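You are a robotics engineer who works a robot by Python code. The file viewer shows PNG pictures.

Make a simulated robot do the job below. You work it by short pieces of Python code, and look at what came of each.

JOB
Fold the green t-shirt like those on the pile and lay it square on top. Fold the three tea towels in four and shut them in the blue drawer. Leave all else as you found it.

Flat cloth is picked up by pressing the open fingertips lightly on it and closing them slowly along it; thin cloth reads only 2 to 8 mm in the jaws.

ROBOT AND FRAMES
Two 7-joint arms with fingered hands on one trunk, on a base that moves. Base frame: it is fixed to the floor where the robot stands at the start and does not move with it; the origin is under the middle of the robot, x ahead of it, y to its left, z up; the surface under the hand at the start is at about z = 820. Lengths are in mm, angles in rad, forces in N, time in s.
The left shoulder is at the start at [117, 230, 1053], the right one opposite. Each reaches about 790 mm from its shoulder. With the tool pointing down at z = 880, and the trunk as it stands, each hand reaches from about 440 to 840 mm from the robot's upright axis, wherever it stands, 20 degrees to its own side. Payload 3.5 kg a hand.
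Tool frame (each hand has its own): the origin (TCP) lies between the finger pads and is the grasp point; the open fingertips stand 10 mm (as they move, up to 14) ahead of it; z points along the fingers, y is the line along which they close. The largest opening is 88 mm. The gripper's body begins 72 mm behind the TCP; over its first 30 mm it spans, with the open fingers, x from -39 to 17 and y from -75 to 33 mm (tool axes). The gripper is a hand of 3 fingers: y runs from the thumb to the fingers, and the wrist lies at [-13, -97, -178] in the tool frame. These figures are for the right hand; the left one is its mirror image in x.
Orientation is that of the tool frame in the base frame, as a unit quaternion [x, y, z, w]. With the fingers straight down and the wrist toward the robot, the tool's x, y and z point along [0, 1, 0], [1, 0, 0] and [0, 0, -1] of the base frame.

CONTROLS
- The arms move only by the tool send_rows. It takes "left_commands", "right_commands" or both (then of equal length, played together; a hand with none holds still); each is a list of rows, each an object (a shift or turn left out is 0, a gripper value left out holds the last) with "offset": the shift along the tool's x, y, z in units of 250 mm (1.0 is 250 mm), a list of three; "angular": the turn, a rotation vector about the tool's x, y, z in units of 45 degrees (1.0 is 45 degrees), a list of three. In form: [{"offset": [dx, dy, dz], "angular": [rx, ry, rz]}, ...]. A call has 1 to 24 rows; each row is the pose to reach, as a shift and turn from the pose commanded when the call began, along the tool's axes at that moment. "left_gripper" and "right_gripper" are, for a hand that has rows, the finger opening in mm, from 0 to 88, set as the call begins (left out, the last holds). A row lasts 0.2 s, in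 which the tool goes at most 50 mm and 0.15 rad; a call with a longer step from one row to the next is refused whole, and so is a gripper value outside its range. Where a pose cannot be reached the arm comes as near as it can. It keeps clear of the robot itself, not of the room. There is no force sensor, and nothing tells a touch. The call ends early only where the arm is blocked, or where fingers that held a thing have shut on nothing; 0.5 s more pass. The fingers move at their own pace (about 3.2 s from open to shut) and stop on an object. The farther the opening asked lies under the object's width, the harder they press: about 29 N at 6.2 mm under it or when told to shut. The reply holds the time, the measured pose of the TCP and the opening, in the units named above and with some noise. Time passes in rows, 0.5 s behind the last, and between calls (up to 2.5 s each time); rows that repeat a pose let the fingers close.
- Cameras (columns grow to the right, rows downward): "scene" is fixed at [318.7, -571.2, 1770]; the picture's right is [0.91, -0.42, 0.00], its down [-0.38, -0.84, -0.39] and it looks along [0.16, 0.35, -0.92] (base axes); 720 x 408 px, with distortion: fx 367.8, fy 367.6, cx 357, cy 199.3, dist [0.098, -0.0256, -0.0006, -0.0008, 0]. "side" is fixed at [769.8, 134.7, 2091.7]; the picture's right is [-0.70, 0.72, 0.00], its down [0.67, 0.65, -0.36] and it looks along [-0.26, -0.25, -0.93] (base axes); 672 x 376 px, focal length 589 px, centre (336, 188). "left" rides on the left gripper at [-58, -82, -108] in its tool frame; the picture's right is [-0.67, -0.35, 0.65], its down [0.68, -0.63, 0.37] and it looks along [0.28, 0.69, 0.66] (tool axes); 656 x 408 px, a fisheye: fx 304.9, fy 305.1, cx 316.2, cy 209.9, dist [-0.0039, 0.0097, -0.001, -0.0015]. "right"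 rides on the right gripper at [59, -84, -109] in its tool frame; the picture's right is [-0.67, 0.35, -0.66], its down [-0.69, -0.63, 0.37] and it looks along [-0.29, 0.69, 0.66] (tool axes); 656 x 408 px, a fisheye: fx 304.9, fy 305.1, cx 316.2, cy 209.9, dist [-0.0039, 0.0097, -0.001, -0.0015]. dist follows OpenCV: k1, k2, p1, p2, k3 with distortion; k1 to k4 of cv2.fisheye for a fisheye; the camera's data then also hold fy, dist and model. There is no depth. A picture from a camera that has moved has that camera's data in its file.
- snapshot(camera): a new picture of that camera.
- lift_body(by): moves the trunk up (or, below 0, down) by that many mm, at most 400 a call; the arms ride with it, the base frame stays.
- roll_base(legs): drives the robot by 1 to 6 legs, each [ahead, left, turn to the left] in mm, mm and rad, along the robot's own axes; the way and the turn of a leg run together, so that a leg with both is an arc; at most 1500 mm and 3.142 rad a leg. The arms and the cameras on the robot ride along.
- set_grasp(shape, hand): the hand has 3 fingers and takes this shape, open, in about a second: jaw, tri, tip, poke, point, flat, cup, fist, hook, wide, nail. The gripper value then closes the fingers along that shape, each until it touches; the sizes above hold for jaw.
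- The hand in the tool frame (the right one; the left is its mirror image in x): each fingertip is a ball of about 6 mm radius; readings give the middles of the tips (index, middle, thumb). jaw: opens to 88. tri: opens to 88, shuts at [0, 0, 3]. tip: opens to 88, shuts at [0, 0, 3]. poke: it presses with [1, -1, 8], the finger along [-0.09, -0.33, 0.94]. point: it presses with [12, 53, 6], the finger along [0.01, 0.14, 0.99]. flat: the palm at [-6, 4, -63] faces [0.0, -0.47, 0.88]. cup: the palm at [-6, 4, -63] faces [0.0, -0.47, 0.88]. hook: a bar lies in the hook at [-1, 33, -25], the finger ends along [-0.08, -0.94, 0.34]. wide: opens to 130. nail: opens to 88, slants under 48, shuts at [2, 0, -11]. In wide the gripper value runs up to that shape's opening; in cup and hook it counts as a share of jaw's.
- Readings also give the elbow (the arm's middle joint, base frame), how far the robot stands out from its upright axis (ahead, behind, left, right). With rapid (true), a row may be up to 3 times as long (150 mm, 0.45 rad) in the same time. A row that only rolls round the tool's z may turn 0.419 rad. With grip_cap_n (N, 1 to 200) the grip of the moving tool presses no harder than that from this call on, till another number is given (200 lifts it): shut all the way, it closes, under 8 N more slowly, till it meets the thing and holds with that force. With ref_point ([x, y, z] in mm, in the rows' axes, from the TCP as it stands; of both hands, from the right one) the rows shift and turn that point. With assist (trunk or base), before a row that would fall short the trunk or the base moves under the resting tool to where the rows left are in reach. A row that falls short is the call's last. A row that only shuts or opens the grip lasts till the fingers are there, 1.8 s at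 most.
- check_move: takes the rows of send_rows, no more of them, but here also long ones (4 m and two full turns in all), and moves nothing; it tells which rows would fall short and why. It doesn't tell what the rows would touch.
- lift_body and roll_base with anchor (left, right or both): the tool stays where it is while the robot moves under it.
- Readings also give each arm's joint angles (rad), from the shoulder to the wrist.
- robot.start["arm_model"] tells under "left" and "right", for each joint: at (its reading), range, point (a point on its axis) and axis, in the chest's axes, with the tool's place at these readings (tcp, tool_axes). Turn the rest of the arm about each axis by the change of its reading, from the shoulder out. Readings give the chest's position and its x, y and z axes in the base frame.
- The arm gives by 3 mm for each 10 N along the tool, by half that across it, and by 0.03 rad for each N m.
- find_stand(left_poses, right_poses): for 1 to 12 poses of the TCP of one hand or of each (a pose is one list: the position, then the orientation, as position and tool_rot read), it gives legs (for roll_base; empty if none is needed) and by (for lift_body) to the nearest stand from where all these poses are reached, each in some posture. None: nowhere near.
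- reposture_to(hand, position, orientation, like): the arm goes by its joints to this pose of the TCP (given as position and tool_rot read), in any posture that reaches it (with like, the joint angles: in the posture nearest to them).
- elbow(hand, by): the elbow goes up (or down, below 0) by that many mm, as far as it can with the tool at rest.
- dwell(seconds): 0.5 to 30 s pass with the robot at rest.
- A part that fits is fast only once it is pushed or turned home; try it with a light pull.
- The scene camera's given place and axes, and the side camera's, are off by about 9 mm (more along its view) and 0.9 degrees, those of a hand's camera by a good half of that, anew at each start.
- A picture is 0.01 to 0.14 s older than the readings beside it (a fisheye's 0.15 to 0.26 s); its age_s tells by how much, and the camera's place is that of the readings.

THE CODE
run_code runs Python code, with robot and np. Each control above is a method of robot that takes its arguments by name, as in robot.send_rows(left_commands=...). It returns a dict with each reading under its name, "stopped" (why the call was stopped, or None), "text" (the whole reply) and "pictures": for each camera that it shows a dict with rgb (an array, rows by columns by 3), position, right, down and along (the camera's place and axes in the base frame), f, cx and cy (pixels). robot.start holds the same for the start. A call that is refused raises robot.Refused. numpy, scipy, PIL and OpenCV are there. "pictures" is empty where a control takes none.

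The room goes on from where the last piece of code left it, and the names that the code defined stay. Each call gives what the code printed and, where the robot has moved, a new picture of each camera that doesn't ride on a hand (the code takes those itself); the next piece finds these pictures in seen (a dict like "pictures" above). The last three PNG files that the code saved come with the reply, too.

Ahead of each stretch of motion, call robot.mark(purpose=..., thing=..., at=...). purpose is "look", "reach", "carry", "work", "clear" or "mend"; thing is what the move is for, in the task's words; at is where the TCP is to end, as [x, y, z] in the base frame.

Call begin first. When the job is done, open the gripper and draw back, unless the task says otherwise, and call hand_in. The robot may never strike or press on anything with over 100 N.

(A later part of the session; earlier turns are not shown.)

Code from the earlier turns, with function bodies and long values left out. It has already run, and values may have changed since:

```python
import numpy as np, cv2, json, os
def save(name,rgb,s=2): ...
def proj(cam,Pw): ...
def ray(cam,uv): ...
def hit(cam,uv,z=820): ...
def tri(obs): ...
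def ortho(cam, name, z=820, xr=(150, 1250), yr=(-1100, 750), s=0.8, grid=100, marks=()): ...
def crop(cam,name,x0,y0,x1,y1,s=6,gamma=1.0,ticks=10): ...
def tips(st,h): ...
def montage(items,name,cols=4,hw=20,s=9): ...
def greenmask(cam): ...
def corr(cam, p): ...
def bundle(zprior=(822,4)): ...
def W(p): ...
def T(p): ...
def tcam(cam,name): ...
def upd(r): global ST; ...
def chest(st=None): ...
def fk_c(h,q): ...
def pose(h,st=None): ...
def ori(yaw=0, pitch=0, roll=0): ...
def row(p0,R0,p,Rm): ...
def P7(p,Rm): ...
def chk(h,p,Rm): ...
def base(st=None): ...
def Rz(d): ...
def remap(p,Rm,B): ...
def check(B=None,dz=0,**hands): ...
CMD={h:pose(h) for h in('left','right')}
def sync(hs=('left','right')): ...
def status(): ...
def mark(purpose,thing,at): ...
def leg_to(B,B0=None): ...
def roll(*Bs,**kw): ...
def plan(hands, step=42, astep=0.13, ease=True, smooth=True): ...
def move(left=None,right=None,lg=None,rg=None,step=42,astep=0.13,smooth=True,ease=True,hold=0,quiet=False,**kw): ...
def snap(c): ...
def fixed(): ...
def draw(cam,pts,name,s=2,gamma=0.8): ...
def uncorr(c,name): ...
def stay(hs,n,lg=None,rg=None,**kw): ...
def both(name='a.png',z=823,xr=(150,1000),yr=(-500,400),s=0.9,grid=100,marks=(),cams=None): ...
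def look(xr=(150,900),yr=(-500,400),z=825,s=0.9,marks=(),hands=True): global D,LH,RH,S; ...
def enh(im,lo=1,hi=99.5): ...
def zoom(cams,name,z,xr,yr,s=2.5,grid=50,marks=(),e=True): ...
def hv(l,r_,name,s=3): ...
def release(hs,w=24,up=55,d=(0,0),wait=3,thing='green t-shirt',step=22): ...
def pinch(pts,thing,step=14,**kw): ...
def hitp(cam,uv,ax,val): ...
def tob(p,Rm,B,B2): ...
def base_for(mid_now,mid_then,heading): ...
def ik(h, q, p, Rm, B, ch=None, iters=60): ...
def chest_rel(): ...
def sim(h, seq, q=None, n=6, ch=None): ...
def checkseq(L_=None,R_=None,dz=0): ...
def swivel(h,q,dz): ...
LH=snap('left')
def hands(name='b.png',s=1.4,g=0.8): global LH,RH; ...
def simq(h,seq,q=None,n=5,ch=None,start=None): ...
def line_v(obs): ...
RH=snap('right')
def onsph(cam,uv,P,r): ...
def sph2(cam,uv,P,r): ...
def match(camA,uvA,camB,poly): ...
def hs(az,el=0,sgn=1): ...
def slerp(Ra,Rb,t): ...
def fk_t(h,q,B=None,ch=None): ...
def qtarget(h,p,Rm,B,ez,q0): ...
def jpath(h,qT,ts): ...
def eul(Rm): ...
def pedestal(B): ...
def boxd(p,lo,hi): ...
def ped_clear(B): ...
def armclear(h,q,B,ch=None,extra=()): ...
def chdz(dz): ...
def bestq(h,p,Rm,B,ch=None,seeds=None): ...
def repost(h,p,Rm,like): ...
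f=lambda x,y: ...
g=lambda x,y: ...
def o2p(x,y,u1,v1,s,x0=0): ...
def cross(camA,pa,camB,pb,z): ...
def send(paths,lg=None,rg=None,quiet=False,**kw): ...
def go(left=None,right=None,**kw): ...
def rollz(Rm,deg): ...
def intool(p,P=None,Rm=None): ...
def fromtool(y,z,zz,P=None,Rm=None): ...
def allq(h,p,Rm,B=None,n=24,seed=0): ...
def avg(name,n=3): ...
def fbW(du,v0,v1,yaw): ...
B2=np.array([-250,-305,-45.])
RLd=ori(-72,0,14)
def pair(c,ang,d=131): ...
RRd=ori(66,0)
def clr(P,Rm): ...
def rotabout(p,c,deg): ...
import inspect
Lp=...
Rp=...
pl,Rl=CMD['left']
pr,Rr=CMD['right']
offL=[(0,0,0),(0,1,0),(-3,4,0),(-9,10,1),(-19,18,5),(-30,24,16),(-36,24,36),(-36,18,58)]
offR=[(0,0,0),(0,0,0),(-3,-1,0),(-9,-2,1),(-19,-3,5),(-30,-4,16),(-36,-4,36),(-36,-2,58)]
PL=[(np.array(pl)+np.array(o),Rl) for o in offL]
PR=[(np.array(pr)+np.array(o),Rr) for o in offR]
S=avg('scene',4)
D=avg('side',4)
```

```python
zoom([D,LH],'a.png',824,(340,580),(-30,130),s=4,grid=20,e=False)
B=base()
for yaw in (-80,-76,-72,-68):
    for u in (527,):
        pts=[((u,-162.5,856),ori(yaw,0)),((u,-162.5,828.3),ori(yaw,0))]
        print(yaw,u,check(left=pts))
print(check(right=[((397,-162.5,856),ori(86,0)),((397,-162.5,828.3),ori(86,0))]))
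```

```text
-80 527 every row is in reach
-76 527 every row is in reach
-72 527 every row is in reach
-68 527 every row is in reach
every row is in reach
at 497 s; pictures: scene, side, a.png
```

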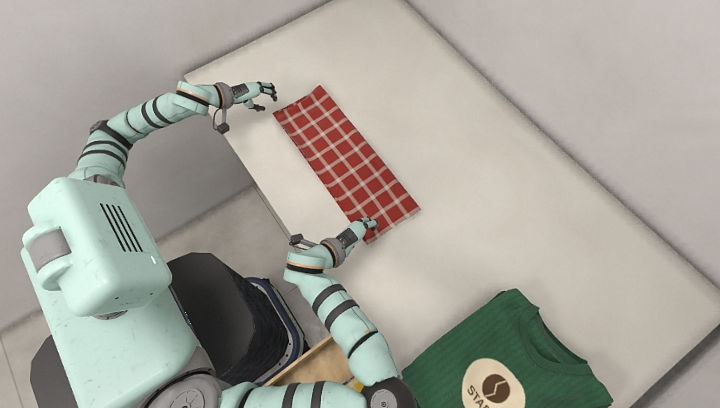

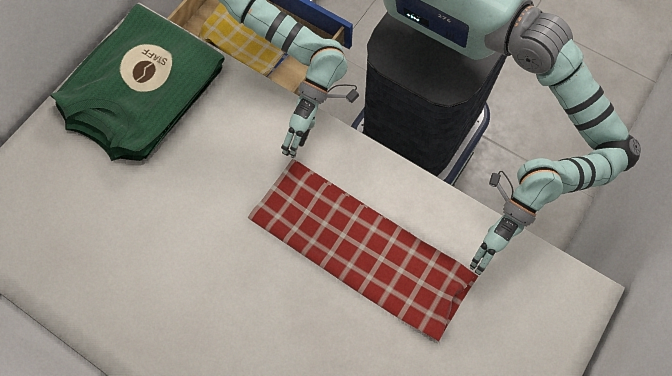

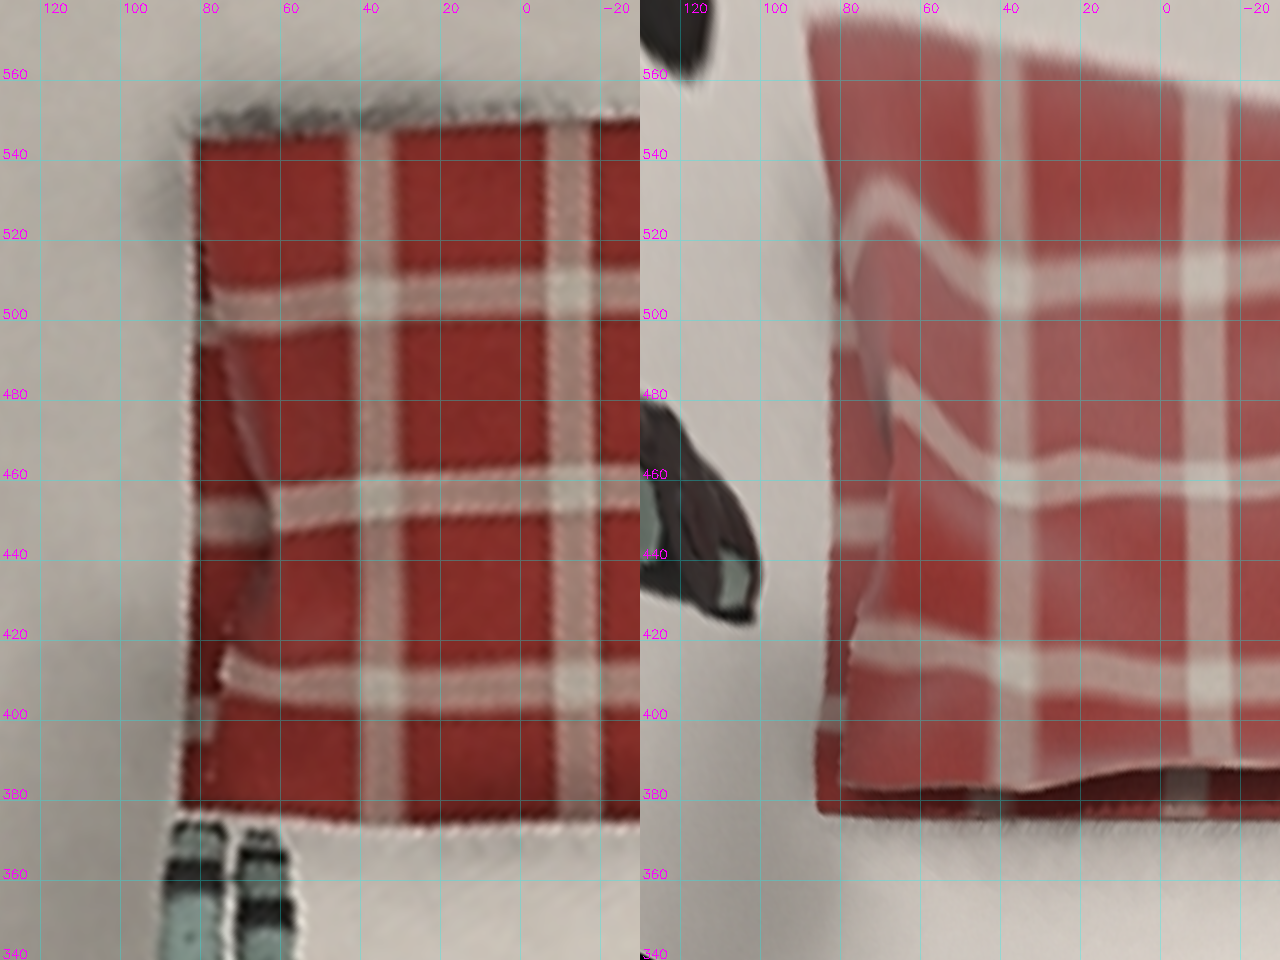

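```python
Lp=[((430,0,905),ori(-28,17)),((500,-110,890),ori(-62,5)),((527,-162.5,857),ori(-80,0))]
Rp=[((375,-325,905),ori(30,17)),((392,-215,890),ori(68,5)),((398,-162.5,857),ori(86,0))]
print(check(left=Lp,right=Rp))
print(sim('left',[(B,np.array(p,float),R) for p,R in Lp+[((527,-162.5,828.3),ori(-80,0)),((527,-162.5,885),ori(-80,0)),((500,-162.5,1062),ori(-78,0))]]))
print(sim('right',[(B,np.array(p,float),R) for p,R in Rp+[((398,-162.5,828.3),ori(86,0)),((398,-162.5,885),ori(86,0)),((371,-162.5,1062),ori(84,0))]]))
```

```text
every row is in reach
l [430.   0. 905.] e=0 elbow [ 66. 193. 931.] v 193..209 zmin 901 wrist [ 304.   82. 1048.] [ 0.74  1.14 -0.08  1.85  1.58 -1.27  0.41]
l [ 500. -110.  890.] e=0 elbow [197.  77. 966.] v 77..181 zmin 934 wrist [ 4.570e+02 -1.000e+00  1.061e+03] [ 1.32  0.79 -0.43  1.16  1.96 -1.65 -0.15]
l [ 527. -162.  857.] e=0 elbow [ 238.  -27. 1009.] v -27..64 zmin 969 wrist [ 522.  -60. 1038.] [ 1.6   0.5  -0.49  0.52  1.99 -1.8  -0.61]
l [ 527. -162.  828.] e=0 elbow [237. -30. 997.] v -30..-28 zmin 997 wrist [ 523.  -60. 1009.] [ 1.57  0.48 -0.49  0.48  1.96 -1.75 -0.68]
l [ 527. -162.  885.] e=0 elbow [ 240.  -28. 1024.] v -29..-27 zmin 1001 wrist [ 523.  -60. 1066.] [ 1.65  0.52 -0.48  0.51  2.01 -1.86 -0.57]
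l [ 500. -162. 1062.] e=0 elbow [ 233.  -32. 1121.] v -32..-17 zmin 1033 wrist [ 492.  -61. 1243.] [ 1.95  0.59 -0.48  0.49  2.22 -2.18 -0.19]
[ 1.94535557  0.59429547 -0.48131187  0.49103251  2.2200901  -2.18123922
 -0.19168642]
r [ 375. -325.  905.] e=0 elbow [ 192. -683. 1114.] v -694..-683 zmin 1101 wrist [ 251. -410. 1049.] [ 1.9   1.05 -1.53  2.13  1.01 -1.08  1.68]
r [ 392. -215.  890.] e=0 elbow [ 232. -580. 1109.] v -671..-580 zmin 1109 wrist [ 359. -327. 1061.] [ 1.97  0.69 -1.55  1.52  1.97 -0.75  0.22]
r [ 398. -162.  857.] e=0 elbow [ 240. -500. 1059.] v -569..-500 zmin 1059 wrist [ 402. -264. 1038.] [ 1.87  0.39 -1.4   1.08  2.27 -1.07 -0.27]
r [ 398. -162.  828.] e=0 elbow [ 240. -499. 1042.] v -500..-499 zmin 1042 wrist [ 402. -264. 1009.] [ 1.83  0.37 -1.41  1.06  2.23 -1.03 -0.3 ]
r [ 398. -162.  885.] e=0 elbow [ 240. -500. 1075.] v -501..-499 zmin 1048 wrist [ 402. -264. 1066.] [ 1.92  0.4  -1.38  1.08  2.31 -1.12 -0.24]
r [ 371. -162. 1062.] e=0 elbow [ 216. -495. 1173.] v -504..-495 zmin 1092 wrist [ 372. -264. 1243.] [ 2.22  0.47 -1.31  1.02  2.55 -1.4  -0.01]
[ 2.22235994  0.47170886 -1.30861974  1.02276319  2.55150437 -1.40484242
 -0.01370764]
at 497 s; pictures: scene, side
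```

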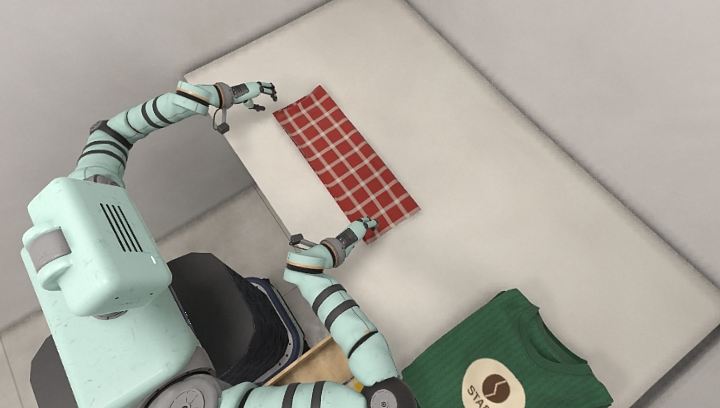

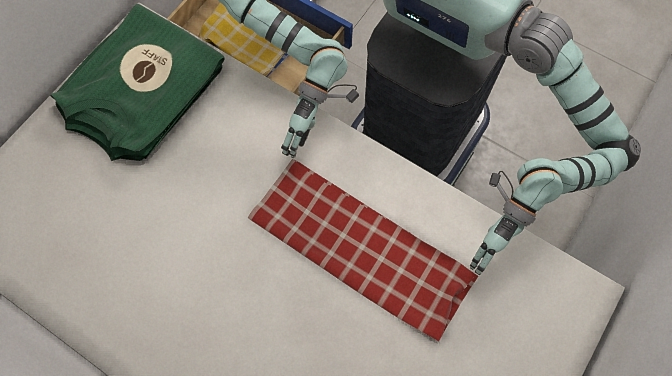

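```python
mark('reach','red tea towel',(527,-162.5,857))
go(left=Lp,right=Rp,lg=56,rg=58,step=40)
S=avg('scene',4); D=avg('side',4)
hands()
zoom([LH,RH],'a.png',825,(350,580),(-260,-70),s=4,grid=20,marks=[(527,-162.5),(398,-162.5)],e=False)
print(tips('left') if True else '', tips('right'))
```

```text
rows 13
t=500.8 base=[-1.751e+02 -2.997e+02 -2.000e-01] stopped=None
 l p=[ 527.  -161.8  857.8] err=[0.  0.7 0.8] rot_err=0.005 w=57.3 elbow=[ 236.  -19. 1000.] q=[ 1.56  0.52 -0.48  0.62  1.98 -1.8  -0.56]
 r p=[ 399.  -162.4  857. ] err=[1.  0.1 0. ] rot_err=0.005 w=55.9 elbow=[ 240. -501. 1056.] q=[ 1.86  0.38 -1.37  1.08  2.23 -1.07 -0.24]
Traceback (most recent call last):
  File "code259", line 6, in <module>
    print(tips('left') if True else '', tips('right'))
          ~~~~^^^^^^^^
TypeError: tips() missing 1 required positional argument: 'h'
at 501 s; pictures: scene, side, b.png, a.png
```

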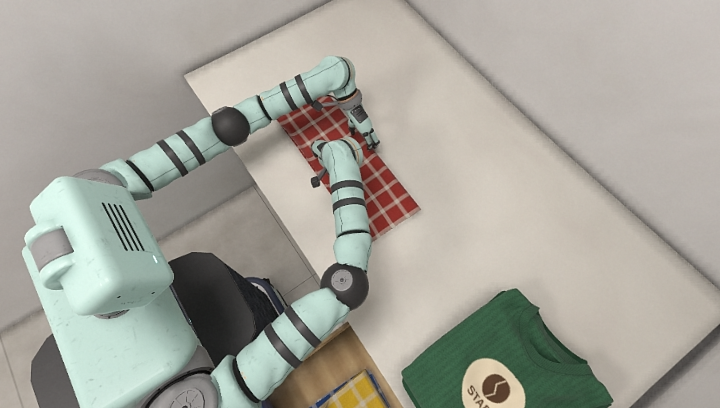

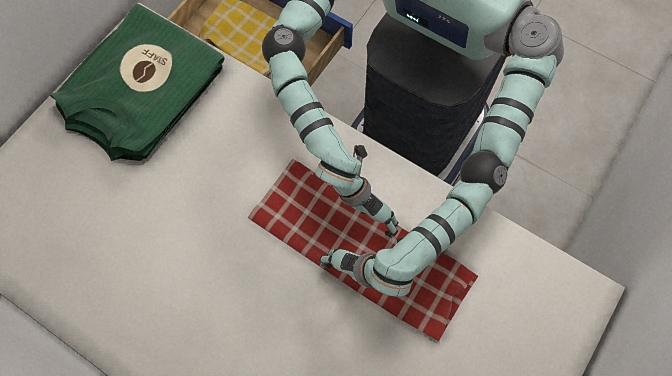

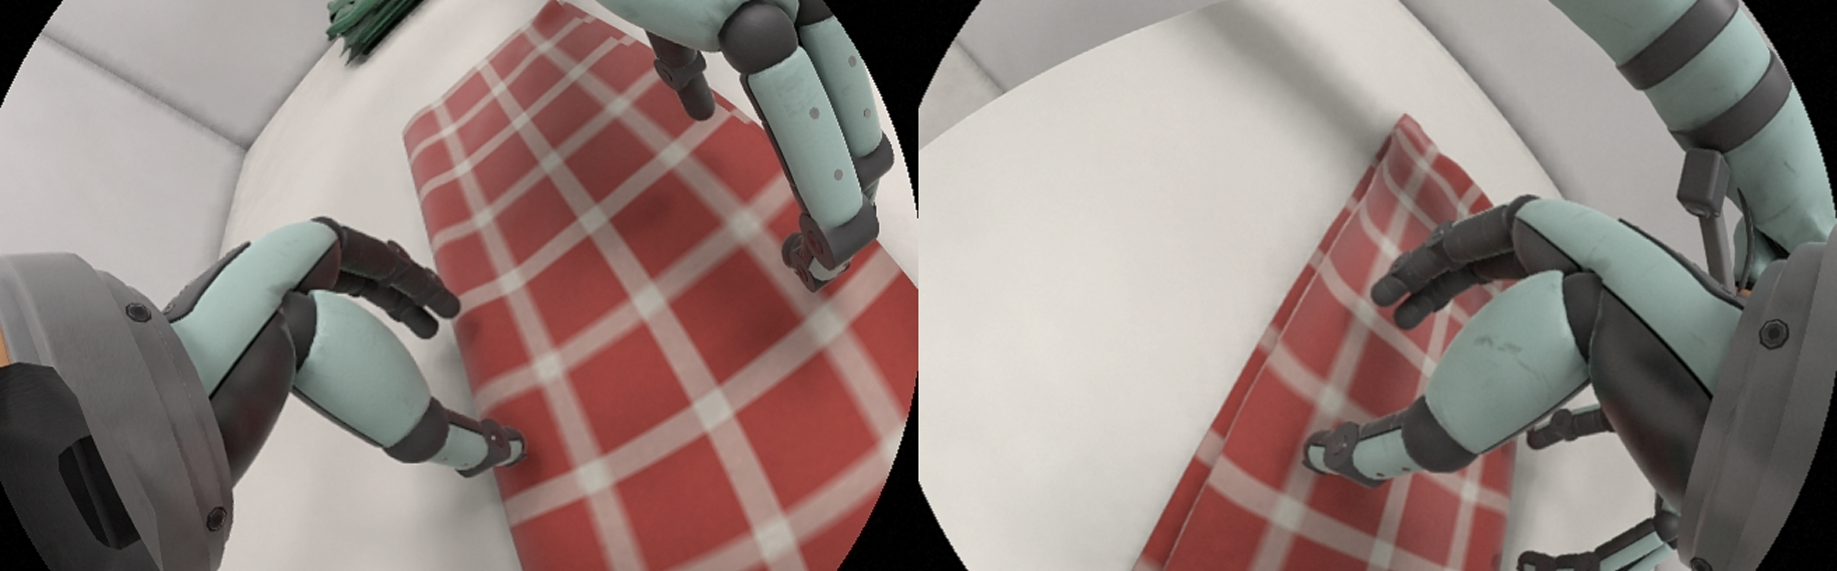

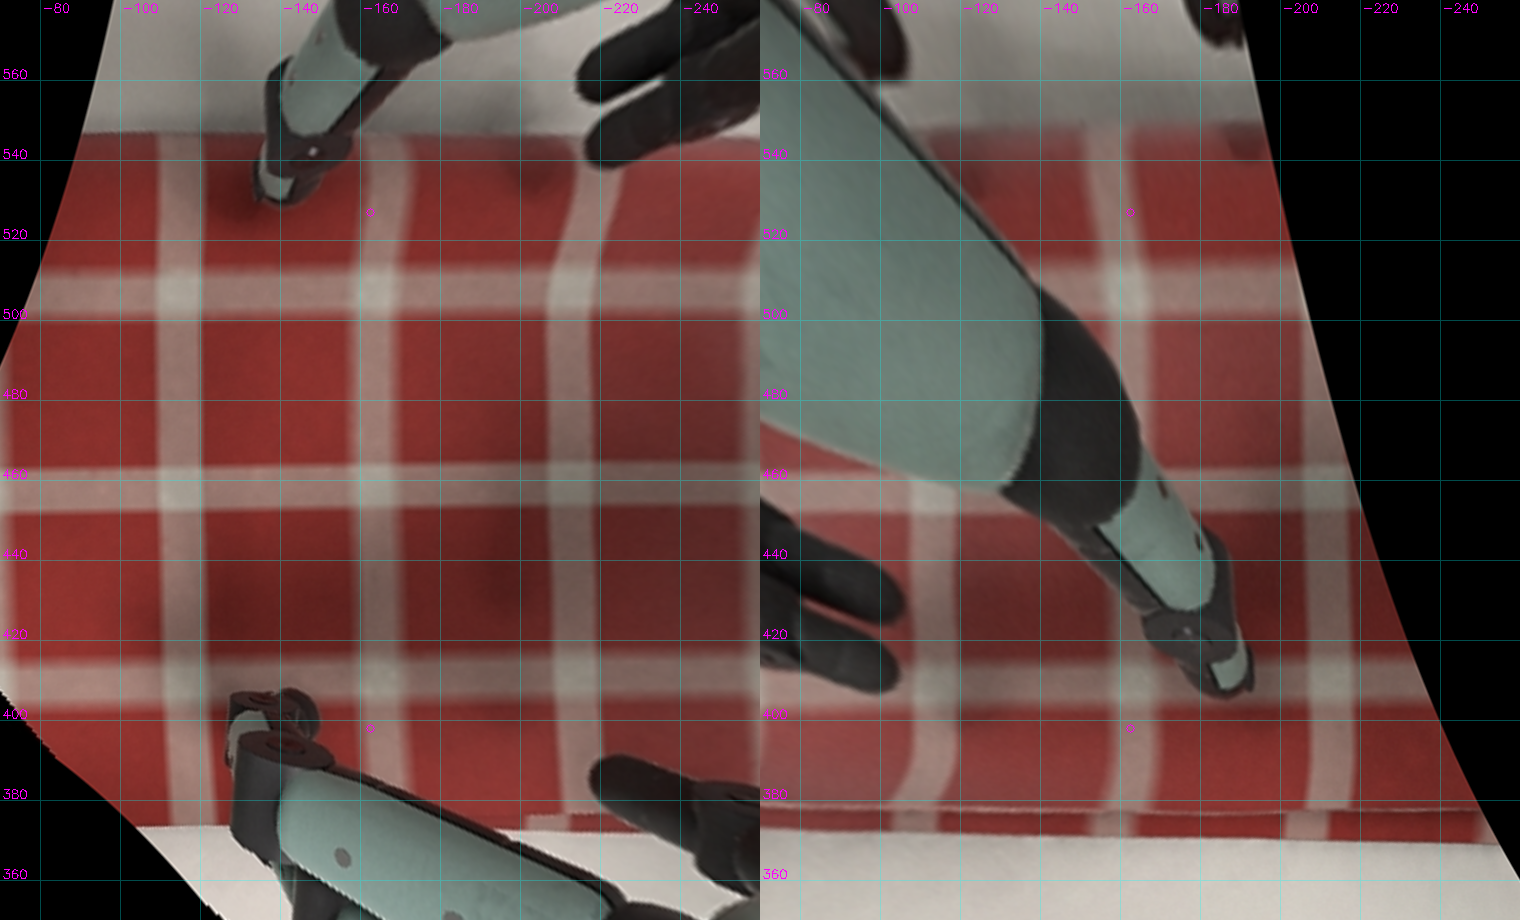

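```python
zoom([D],'a.png',824,(350,580),(-440,120),s=3.3,grid=20,e=False)
zoom([S],'c.png',824,(350,580),(-440,120),s=3.3,grid=20,e=False)
```

```text
at 501 s; pictures: a.png, c.png
```

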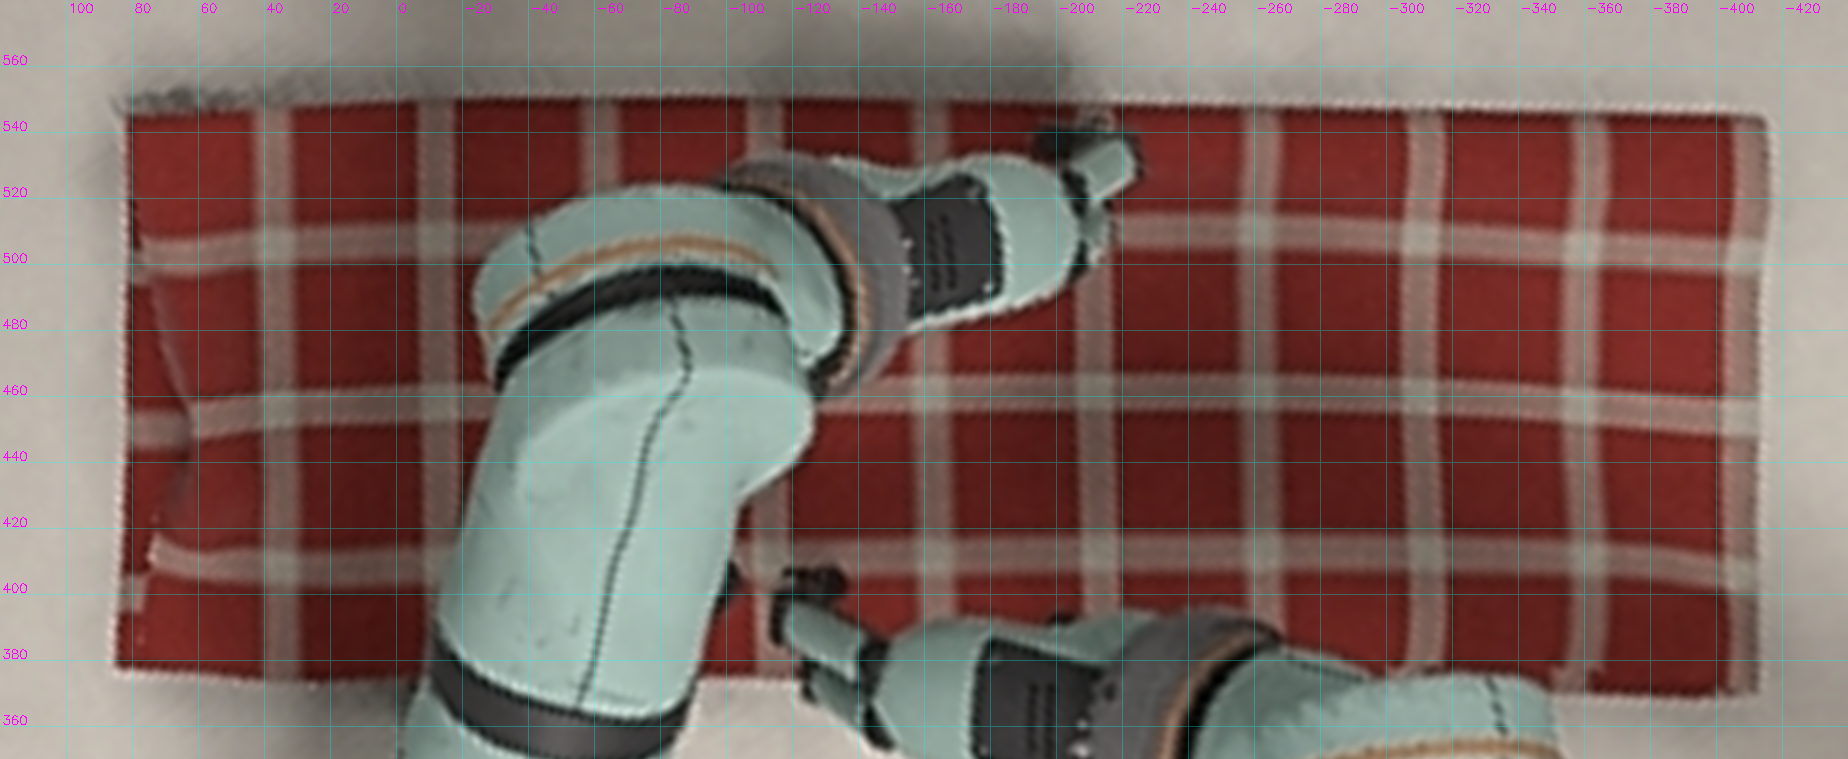

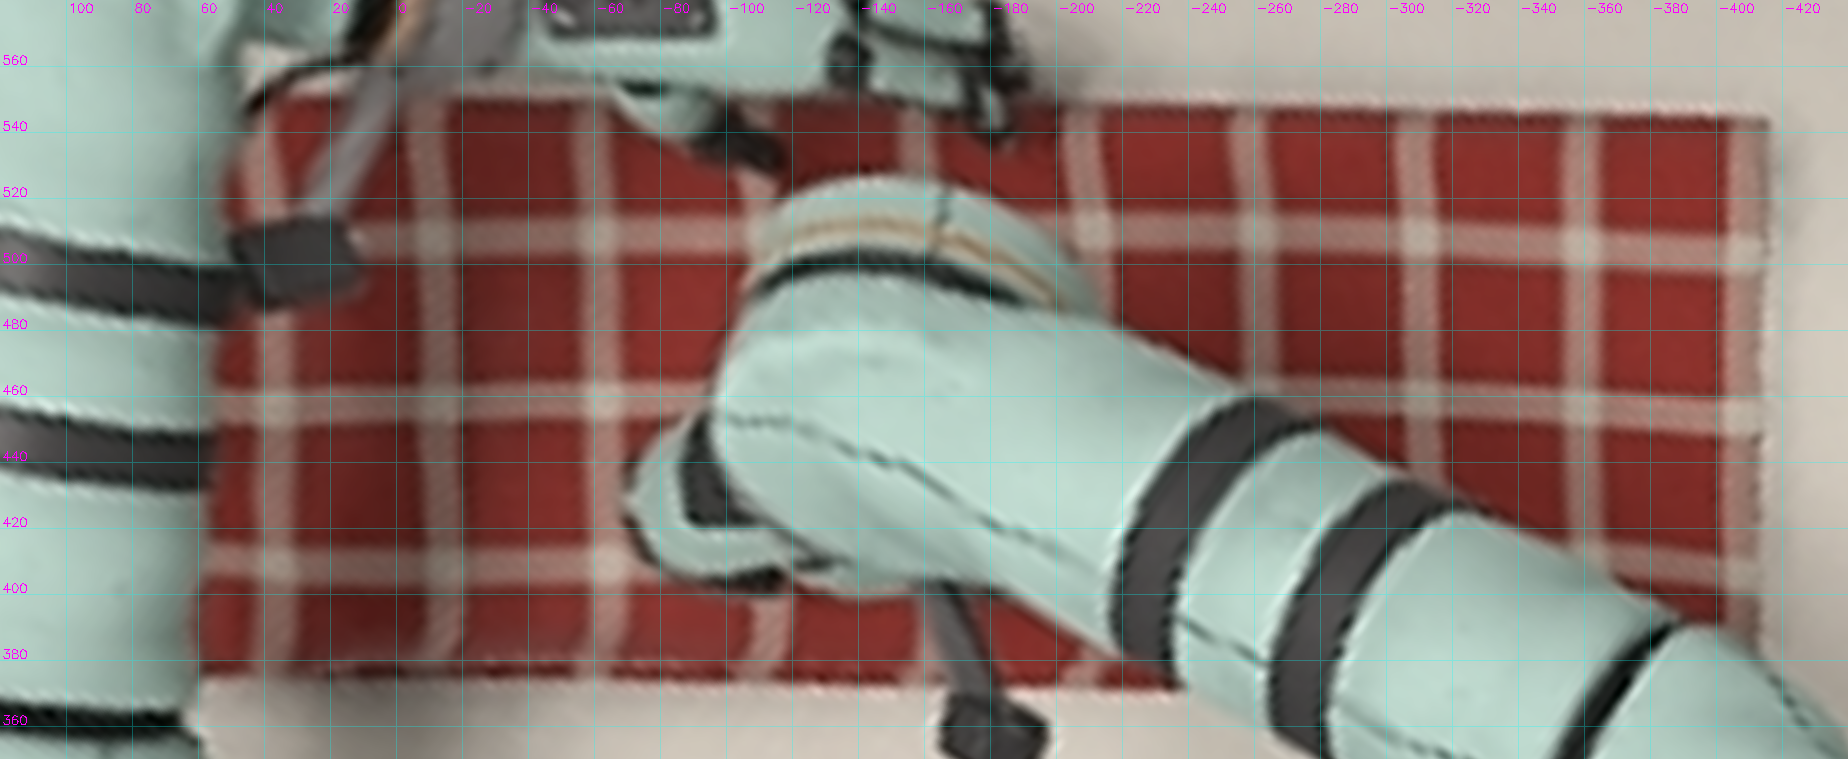

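```python
pinch({'left':(524,-165,828.3),'right':(395,-165,828.3)},'red tea towel')
mark('carry','red tea towel',(524,-165,885))
go(left=[((524,-165,885),None)],right=[((395,-165,885),None)],step=16)
hands()
```

```text
rows 1
t=505.6 base=[-1.751e+02 -2.997e+02 -2.000e-01] stopped=None
 l p=[ 522.4 -165.3  831.2] err=[-1.6 -0.3  2.9] rot_err=0.007 w=0.0 elbow=[232. -19. 984.] q=[ 1.51  0.51 -0.48  0.64  1.95 -1.75 -0.6 ]
 r p=[ 396.1 -164.9  832. ] err=[1.1 0.1 3.7] rot_err=0.008 w=0.0 elbow=[ 240. -502. 1045.] q=[ 1.83  0.37 -1.41  1.09  2.21 -1.01 -0.28]
rows 5
t=507.1 base=[-1.751e+02 -2.997e+02 -2.000e-01] stopped=None
 l p=[ 523.3 -164.2  885.5] err=[-0.7  0.8  0.5] rot_err=0.005 w=0.0 elbow=[ 236.  -15. 1009.] q=[ 1.58  0.54 -0.46  0.67  2.01 -1.86 -0.48]
 r p=[ 396.7 -165.7  884.3] err=[ 1.7 -0.7 -0.7] rot_err=0.006 w=0.0 elbow=[ 240. -506. 1073.] q=[ 1.91  0.41 -1.36  1.11  2.26 -1.1  -0.21]
at 507 s; pictures: scene, side, b.png
```

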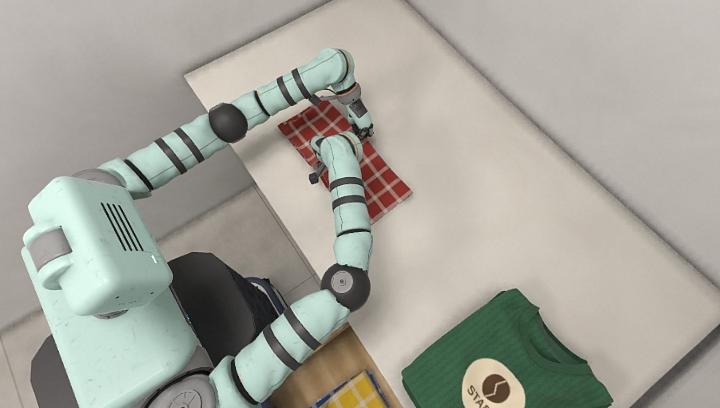

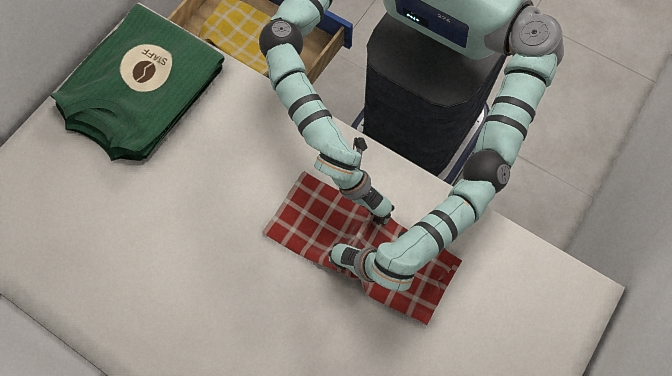

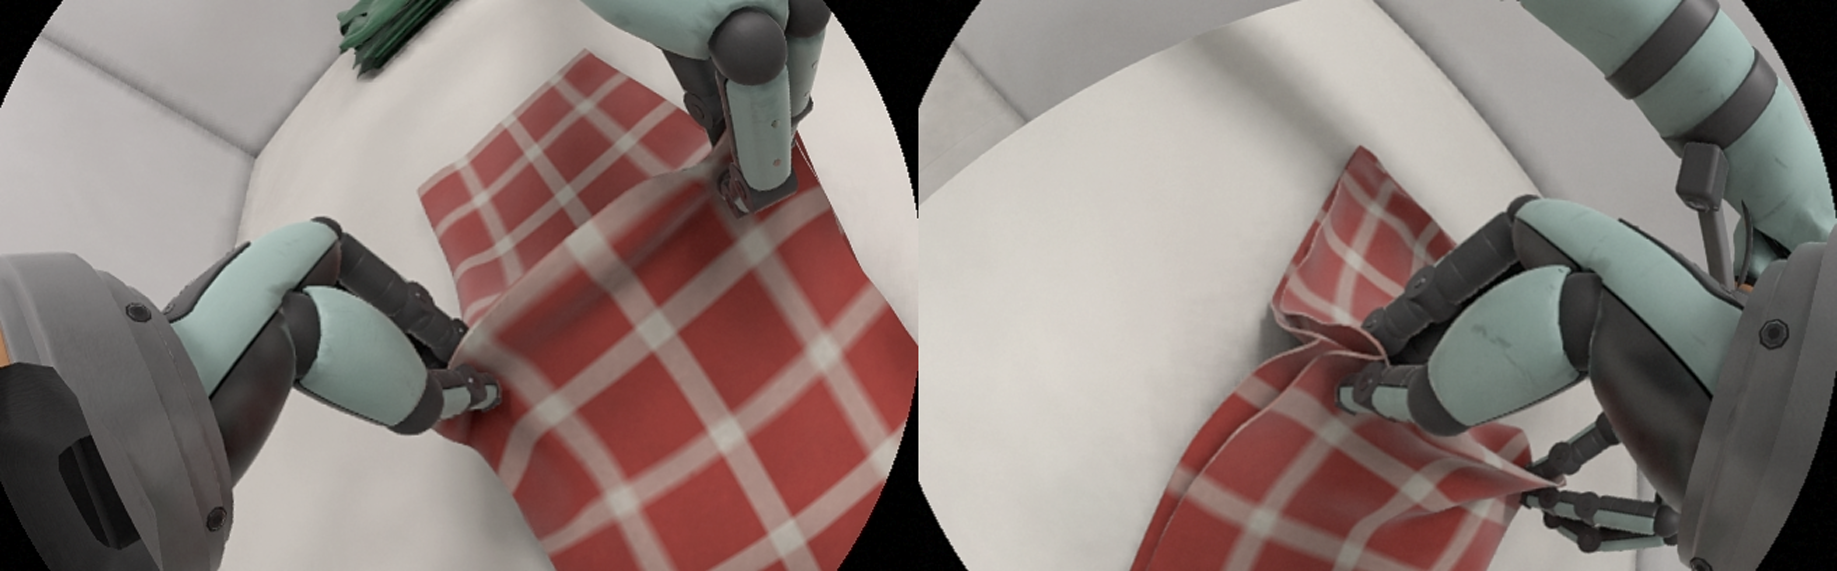

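```python
from PIL import Image
im=Image.fromarray(RH['rgb']).crop((180,170,400,340)).resize((1320,1020),Image.BICUBIC); im.save('a.png')
print(RLd,RRd,B2)
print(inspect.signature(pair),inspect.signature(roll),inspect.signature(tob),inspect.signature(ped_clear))
```

```text
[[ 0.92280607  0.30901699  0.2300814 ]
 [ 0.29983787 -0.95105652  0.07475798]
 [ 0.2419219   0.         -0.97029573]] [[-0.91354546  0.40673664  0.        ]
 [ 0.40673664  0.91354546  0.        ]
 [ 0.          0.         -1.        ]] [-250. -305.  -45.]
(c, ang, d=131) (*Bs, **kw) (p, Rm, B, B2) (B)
at 507 s; pictures: a.png
```

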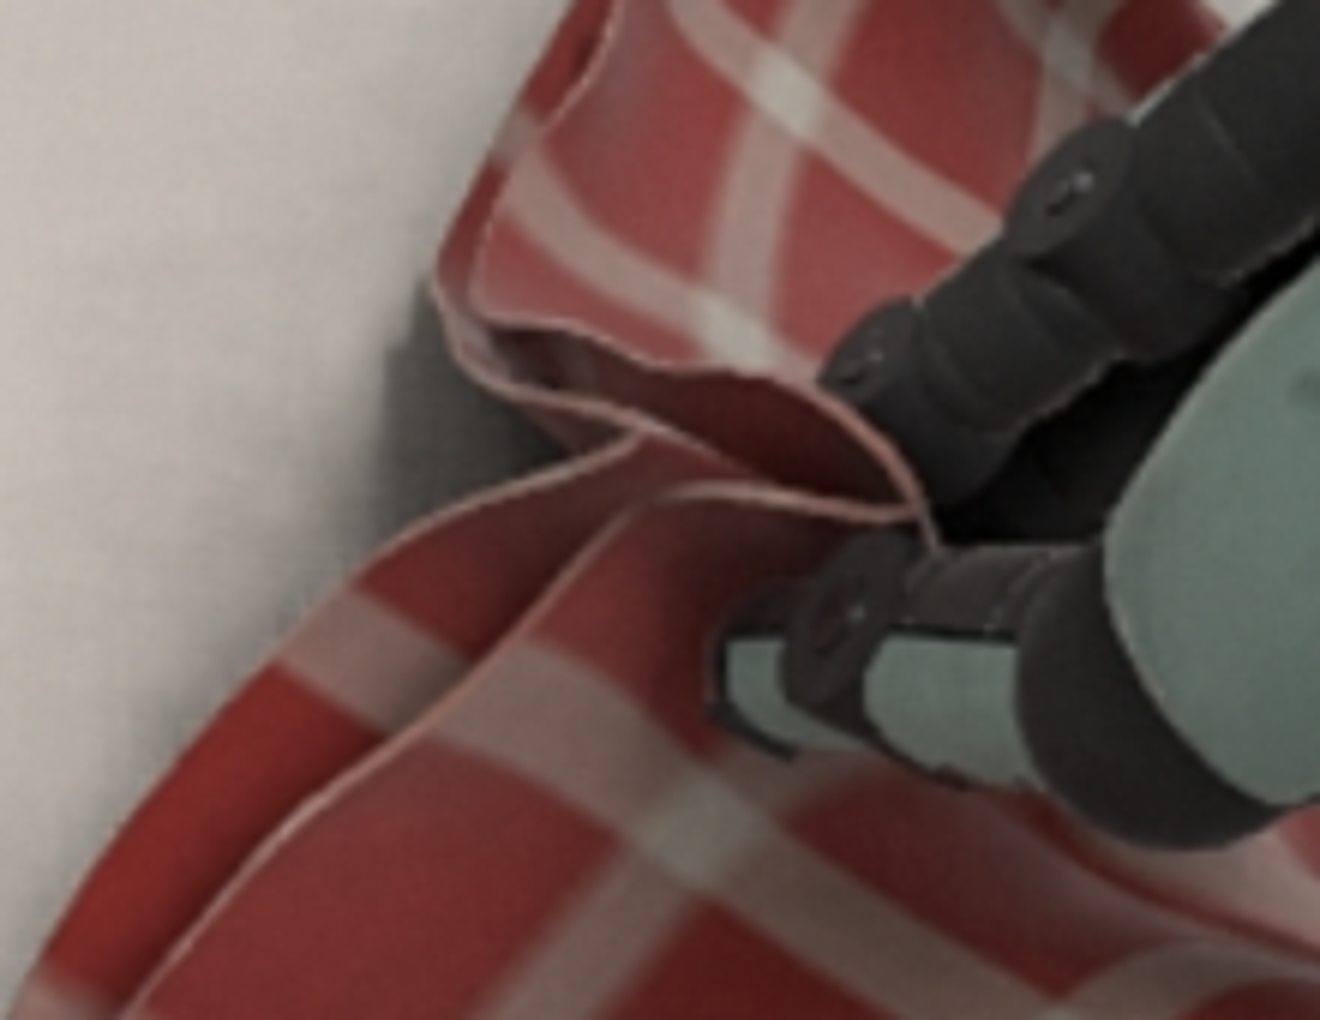

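```python
B=base()
pL,RL_=tob(np.array([168.,-575,1110]),RLd,B2,B); pR,RR_=tob(np.array([39.,-575,1110]),RRd,B2,B)
print(pL,eul(RL_),pR,eul(RR_))
c=(pL+pR)/2; ang=np.degrees(np.arctan2(*(pL-pR)[1::-1])); print(c,ang)
print(pair(c,ang,129))
print(pair((459.5,-165,885),0,129))
for Bx in [B,(-205,-282,-20),(-228,-293,-32),B2]: print(Bx,ped_clear(np.array(Bx,float)))
```

```text
[ 311.77872152 -196.9705843  1110.        ] [-27.   0.  14.] [ 220.2093365  -287.83338047 1110.        ] [111.   0.   0.]
[ 265.99402901 -242.40198238 1110.        ] 44.778085446024896
(array([ 311.77872152, -196.9705843 , 1110.        ]), array([ 220.2093365 , -287.83338047, 1110.        ]))
(array([ 524., -165.,  885.]), array([ 395., -165.,  885.]))
[-1.75112425e+02 -2.99737366e+02 -2.21914554e-01] 52.62474510471014
(-205, -282, -20) 40.72293664531491
(-228, -293, -32) 55.76777931444939
[-250. -305.  -45.] 77.16736655126289
at 507 s; pictures: none, as the robot has not moved
```

```python
way=[((448,-165,990),0,ori(-79,0,0),ori(85,0)),((428,-168,1062),2,ori(-76,0,2),ori(85,0)),((370,-190,1098),16,ori(-60,0,6),ori(93,0)),((315,-218,1108),32,ori(-42,0,11),ori(103,0)),(tuple(c),ang,RL_,RR_)]
Lp=[(pair(cc,a,129)[0],Ra) for cc,a,Ra,Rb in way]; Rp=[(pair(cc,a,129)[1],Rb) for cc,a,Ra,Rb in way]
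print(check(left=Lp,right=Rp))
layL=[(B2,np.array([171.5,v,z]),RLd) for v,z in [(-608,1048),(-628,959),(-714,887),(-787,813),(-834,767),(-849,747)]]
layR=[(B2,np.array([42.5,v,z]),RRd) for v,z in [(-608,1048),(-628,959),(-714,887),(-787,813),(-834,767),(-849,747)]]
sim('left',[(B,p,R) for p,R in Lp]+[(B2,np.array([168.,-575,1110]),RLd)]+layL)
sim('right',[(B,p,R) for p,R in Rp]+[(B2,np.array([39.,-575,1110]),RRd)]+layR)
```

```text
every row is in reach
l [ 512. -165.  990.] e=0 elbow [ 241.  -20. 1069.] v -20..-16 zmin 1023 wrist [ 506.  -63. 1171.] [ 1.77  0.58 -0.46  0.62  2.13 -2.06 -0.29]
l [ 492. -166. 1062.] e=0 elbow [ 235.   -5. 1096.] v -16..-5 zmin 1072 wrist [ 475.  -66. 1243.] [ 1.84  0.66 -0.48  0.76  2.22 -2.14 -0.06]
l [ 432. -172. 1098.] e=0 elbow [ 216.   58. 1090.] v 10..58 zmin 1084 wrist [ 377.  -87. 1279.] [ 1.76  0.87 -0.54  1.37  2.18 -2.03  0.47]
l [ 370. -184. 1108.] e=0 elbow [ 195.   87. 1122.] v 65..87 zmin 1092 wrist [ 280. -132. 1288.] [ 1.85  1.02 -0.69  1.76  2.12 -2.03  1.03]
l [ 312. -197. 1110.] e=0 elbow [ 176.   84. 1175.] v 84..89 zmin 1129 wrist [ 208. -178. 1289.] [ 2.08  1.08 -0.92  1.98  2.22 -2.14  1.55]
l [ 168. -575. 1110.] e=0 elbow [ 270. -280. 1175.] v -280..-280 zmin 1175 wrist [ 108. -488. 1289.] [ 2.08  1.08 -0.92  1.98  2.22 -2.14  1.55]
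l [ 172. -608. 1048.] e=0 elbow [ 278. -306. 1133.] v -306..-284 zmin 1133 wrist [ 111. -521. 1227.] [ 1.93  0.99 -0.94  2.    2.01 -2.07  1.55]
l [ 172. -628.  959.] e=0 elbow [ 284. -321. 1073.] v -321..-309 zmin 1073 wrist [ 111. -541. 1138.] [ 1.73  0.91 -0.99  2.06  1.73 -1.99  1.56]
l [ 172. -714.  887.] e=0 elbow [ 253. -382. 1015.] v -382..-332 zmin 1015 wrist [ 111. -627. 1066.] [ 1.62  0.63 -1.05  1.74  1.41 -1.84  1.39]
l [ 172. -787.  813.] e=0 elbow [ 206. -429.  978.] v -429..-390 zmin 978 wrist [ 111. -700.  992.] [ 1.58  0.39 -1.11  1.33  1.16 -1.57  1.19]
l [ 172. -834.  767.] e=0 elbow [ 157. -464.  967.] v -464..-435 zmin 967 wrist [ 111. -747.  946.] [ 1.6   0.19 -1.15  0.94  1.05 -1.32  1.01]
l [ 172. -849.  747.] e=0 elbow [ 132. -478.  965.] v -478..-466 zmin 965 wrist [ 111. -762.  926.] [ 1.61  0.1  -1.17  0.75  1.02 -1.2   0.92]
r [ 384. -165.  990.] e=0 elbow [ 232. -506. 1133.] v -508..-506 zmin 1083 wrist [ 386. -266. 1171.] [ 2.08  0.47 -1.32  1.11  2.42 -1.28 -0.08]
r [ 364. -170. 1062.] e=0 elbow [ 219. -508. 1172.] v -508..-507 zmin 1139 wrist [ 366. -272. 1243.] [ 2.2   0.51 -1.28  1.1   2.53 -1.4   0.01]
r [ 308. -208. 1098.] e=0 elbow [ 209. -556. 1192.] v -556..-517 zmin 1176 wrist [ 325. -308. 1279.] [ 2.23  0.68 -1.22  1.35  2.64 -1.47  0.03]
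r [ 260. -252. 1108.] e=0 elbow [ 201. -601. 1191.] v -601..-564 zmin 1191 wrist [ 294. -348. 1289.] [ 2.19  0.83 -1.15  1.55  2.76 -1.55 -0.02]
r [ 220. -288. 1110.] e=0 elbow [ 195. -633. 1180.] v -633..-607 zmin 1180 wrist [ 267. -378. 1291.] [ 2.13  0.92 -1.03  1.71  2.84 -1.62 -0.03]
r [  39. -575. 1110.] e=0 elbow [-222. -803. 1180.] v -803..-803 zmin 1180 wrist [   8. -672. 1291.] [ 2.13  0.92 -1.03  1.71  2.84 -1.62 -0.03]
r [  42. -608. 1048.] e=0 elbow [-234. -823. 1140.] v -823..-807 zmin 1140 wrist [  12. -705. 1229.] [ 1.96  0.97 -1.04  1.78  2.73 -1.57 -0.14]
r [  42. -628.  959.] e=0 elbow [-247. -838. 1087.] v -838..-826 zmin 1087 wrist [  12. -725. 1140.] [ 1.76  0.98 -1.07  1.87  2.54 -1.45 -0.26]
r [  42. -714.  887.] e=0 elbow [-272. -847. 1042.] v -847..-841 zmin 1042 wrist [  12. -811. 1068.] [ 1.57  1.02 -1.07  1.7   2.53 -1.52 -0.54]
r [  42. -787.  813.] e=0 elbow [-272. -844. 1003.] v -847..-844 zmin 1003 wrist [  12. -884.  994.] [ 1.43  0.97 -1.07  1.42  2.52 -1.59 -0.8 ]
r [  42. -834.  767.] e=0 elbow [-257. -836.  980.] v -843..-836 zmin 980 wrist [  12. -931.  948.] [ 1.39  0.89 -1.07  1.16  2.53 -1.66 -0.98]
r [  42. -849.  747.] e=0 elbow [-248. -831.  971.] v -835..-831 zmin 971 wrist [  12. -946.  928.] [ 1.37  0.84 -1.07  1.05  2.53 -1.68 -1.06]
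at 507 s; pictures: scene, side
```

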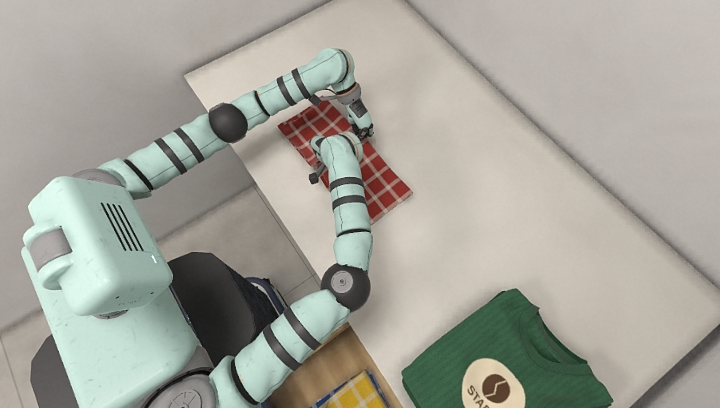

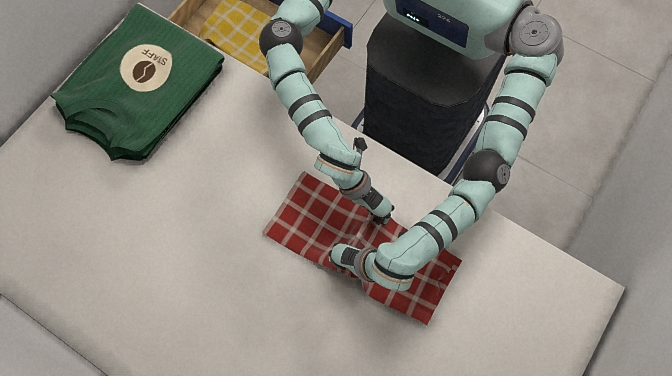

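```python
mark('carry','red tea towel',tuple(pL))
go(left=Lp,right=Rp,step=28)
hands()
```

```text
rows 15
t=510.9 base=[-1.751e+02 -2.997e+02 -2.000e-01] stopped=None
 l p=[ 308.5 -198.8 1109.7] err=[-3.3 -1.8 -0.3] rot_err=0.002 w=0.0 elbow=[ 173.   82. 1178.] q=[ 2.1   1.09 -0.94  1.98  2.22 -2.12  1.55]
 r p=[ 220.  -288.3 1109.1] err=[-0.3 -0.5 -0.9] rot_err=0.005 w=0.0 elbow=[ 194. -632. 1181.] q=[ 2.14  0.92 -1.04  1.72  2.83 -1.61 -0.03]
at 511 s; pictures: scene, side, b.png
```

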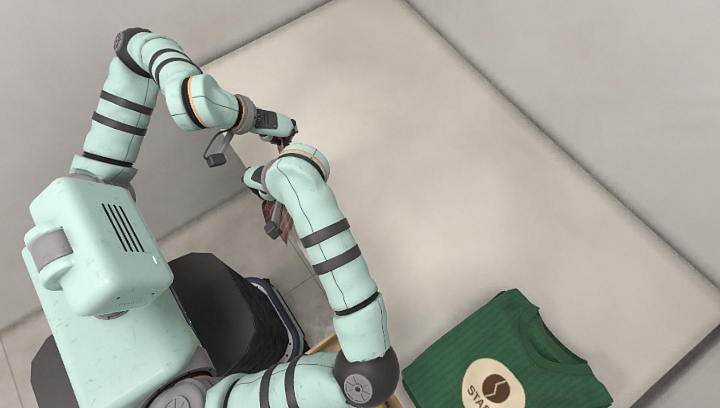

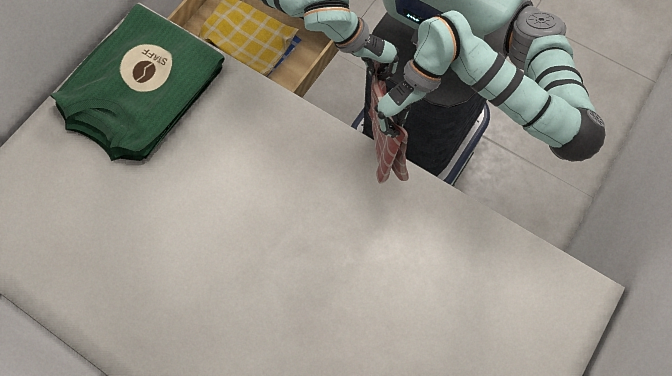

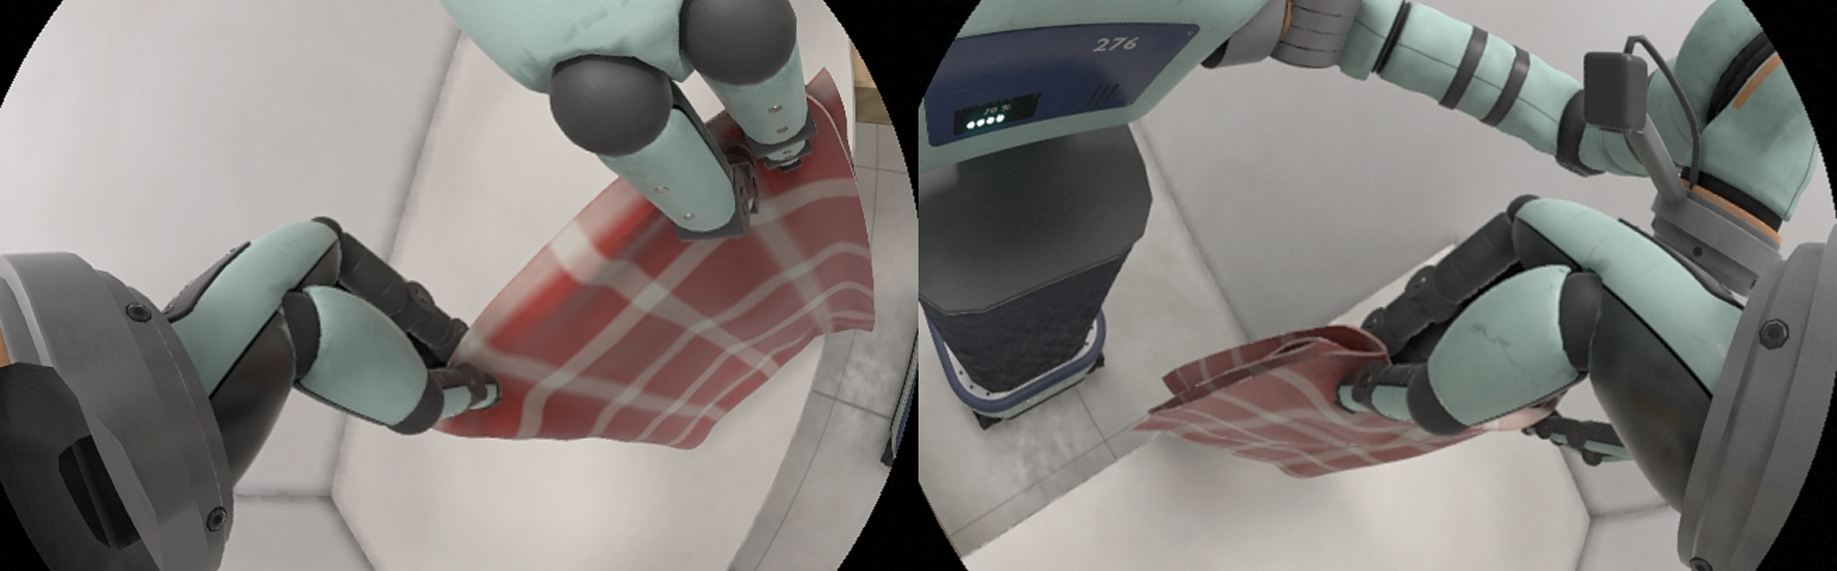

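```python
S=avg('scene',4); D=avg('side',4)
zoom([D],'a.png',724,(-80,320),(-980,-500),s=2.6,grid=25)
mark('carry','red tea towel',(168,-575,1110))
roll(np.array([-205.,-282,-20]),B2)
status()
hands()
```

```text
t=515.0 base=[-253.3 -299.6  -44.9] stopped=None
 l p=[ 162.5 -573.5 1109.8] err=[0. 0. 0.] rot_err=0.000 w=0.0 elbow=[ 263. -279. 1178.] q=[ 2.1   1.09 -0.94  1.98  2.23 -2.12  1.55]
 r p=[  36.2 -574.7 1109.1] err=[0. 0. 0.] rot_err=0.000 w=0.0 elbow=[-225. -800. 1181.] q=[ 2.14  0.92 -1.04  1.72  2.84 -1.61 -0.03]
t=515.0 base=[-253.3 -299.6  -44.9] stopped=None
 l p=[ 162.5 -573.5 1109.8] err=[0. 0. 0.] rot_err=0.000 w=0.0 elbow=[ 263. -279. 1178.] q=[ 2.1   1.09 -0.94  1.98  2.23 -2.12  1.55]
 r p=[  36.2 -574.7 1109.1] err=[0. 0. 0.] rot_err=0.000 w=0.0 elbow=[-225. -800. 1181.] q=[ 2.14  0.92 -1.04  1.72  2.84 -1.61 -0.03]
at 516 s; pictures: scene, side, a.png, b.png
```

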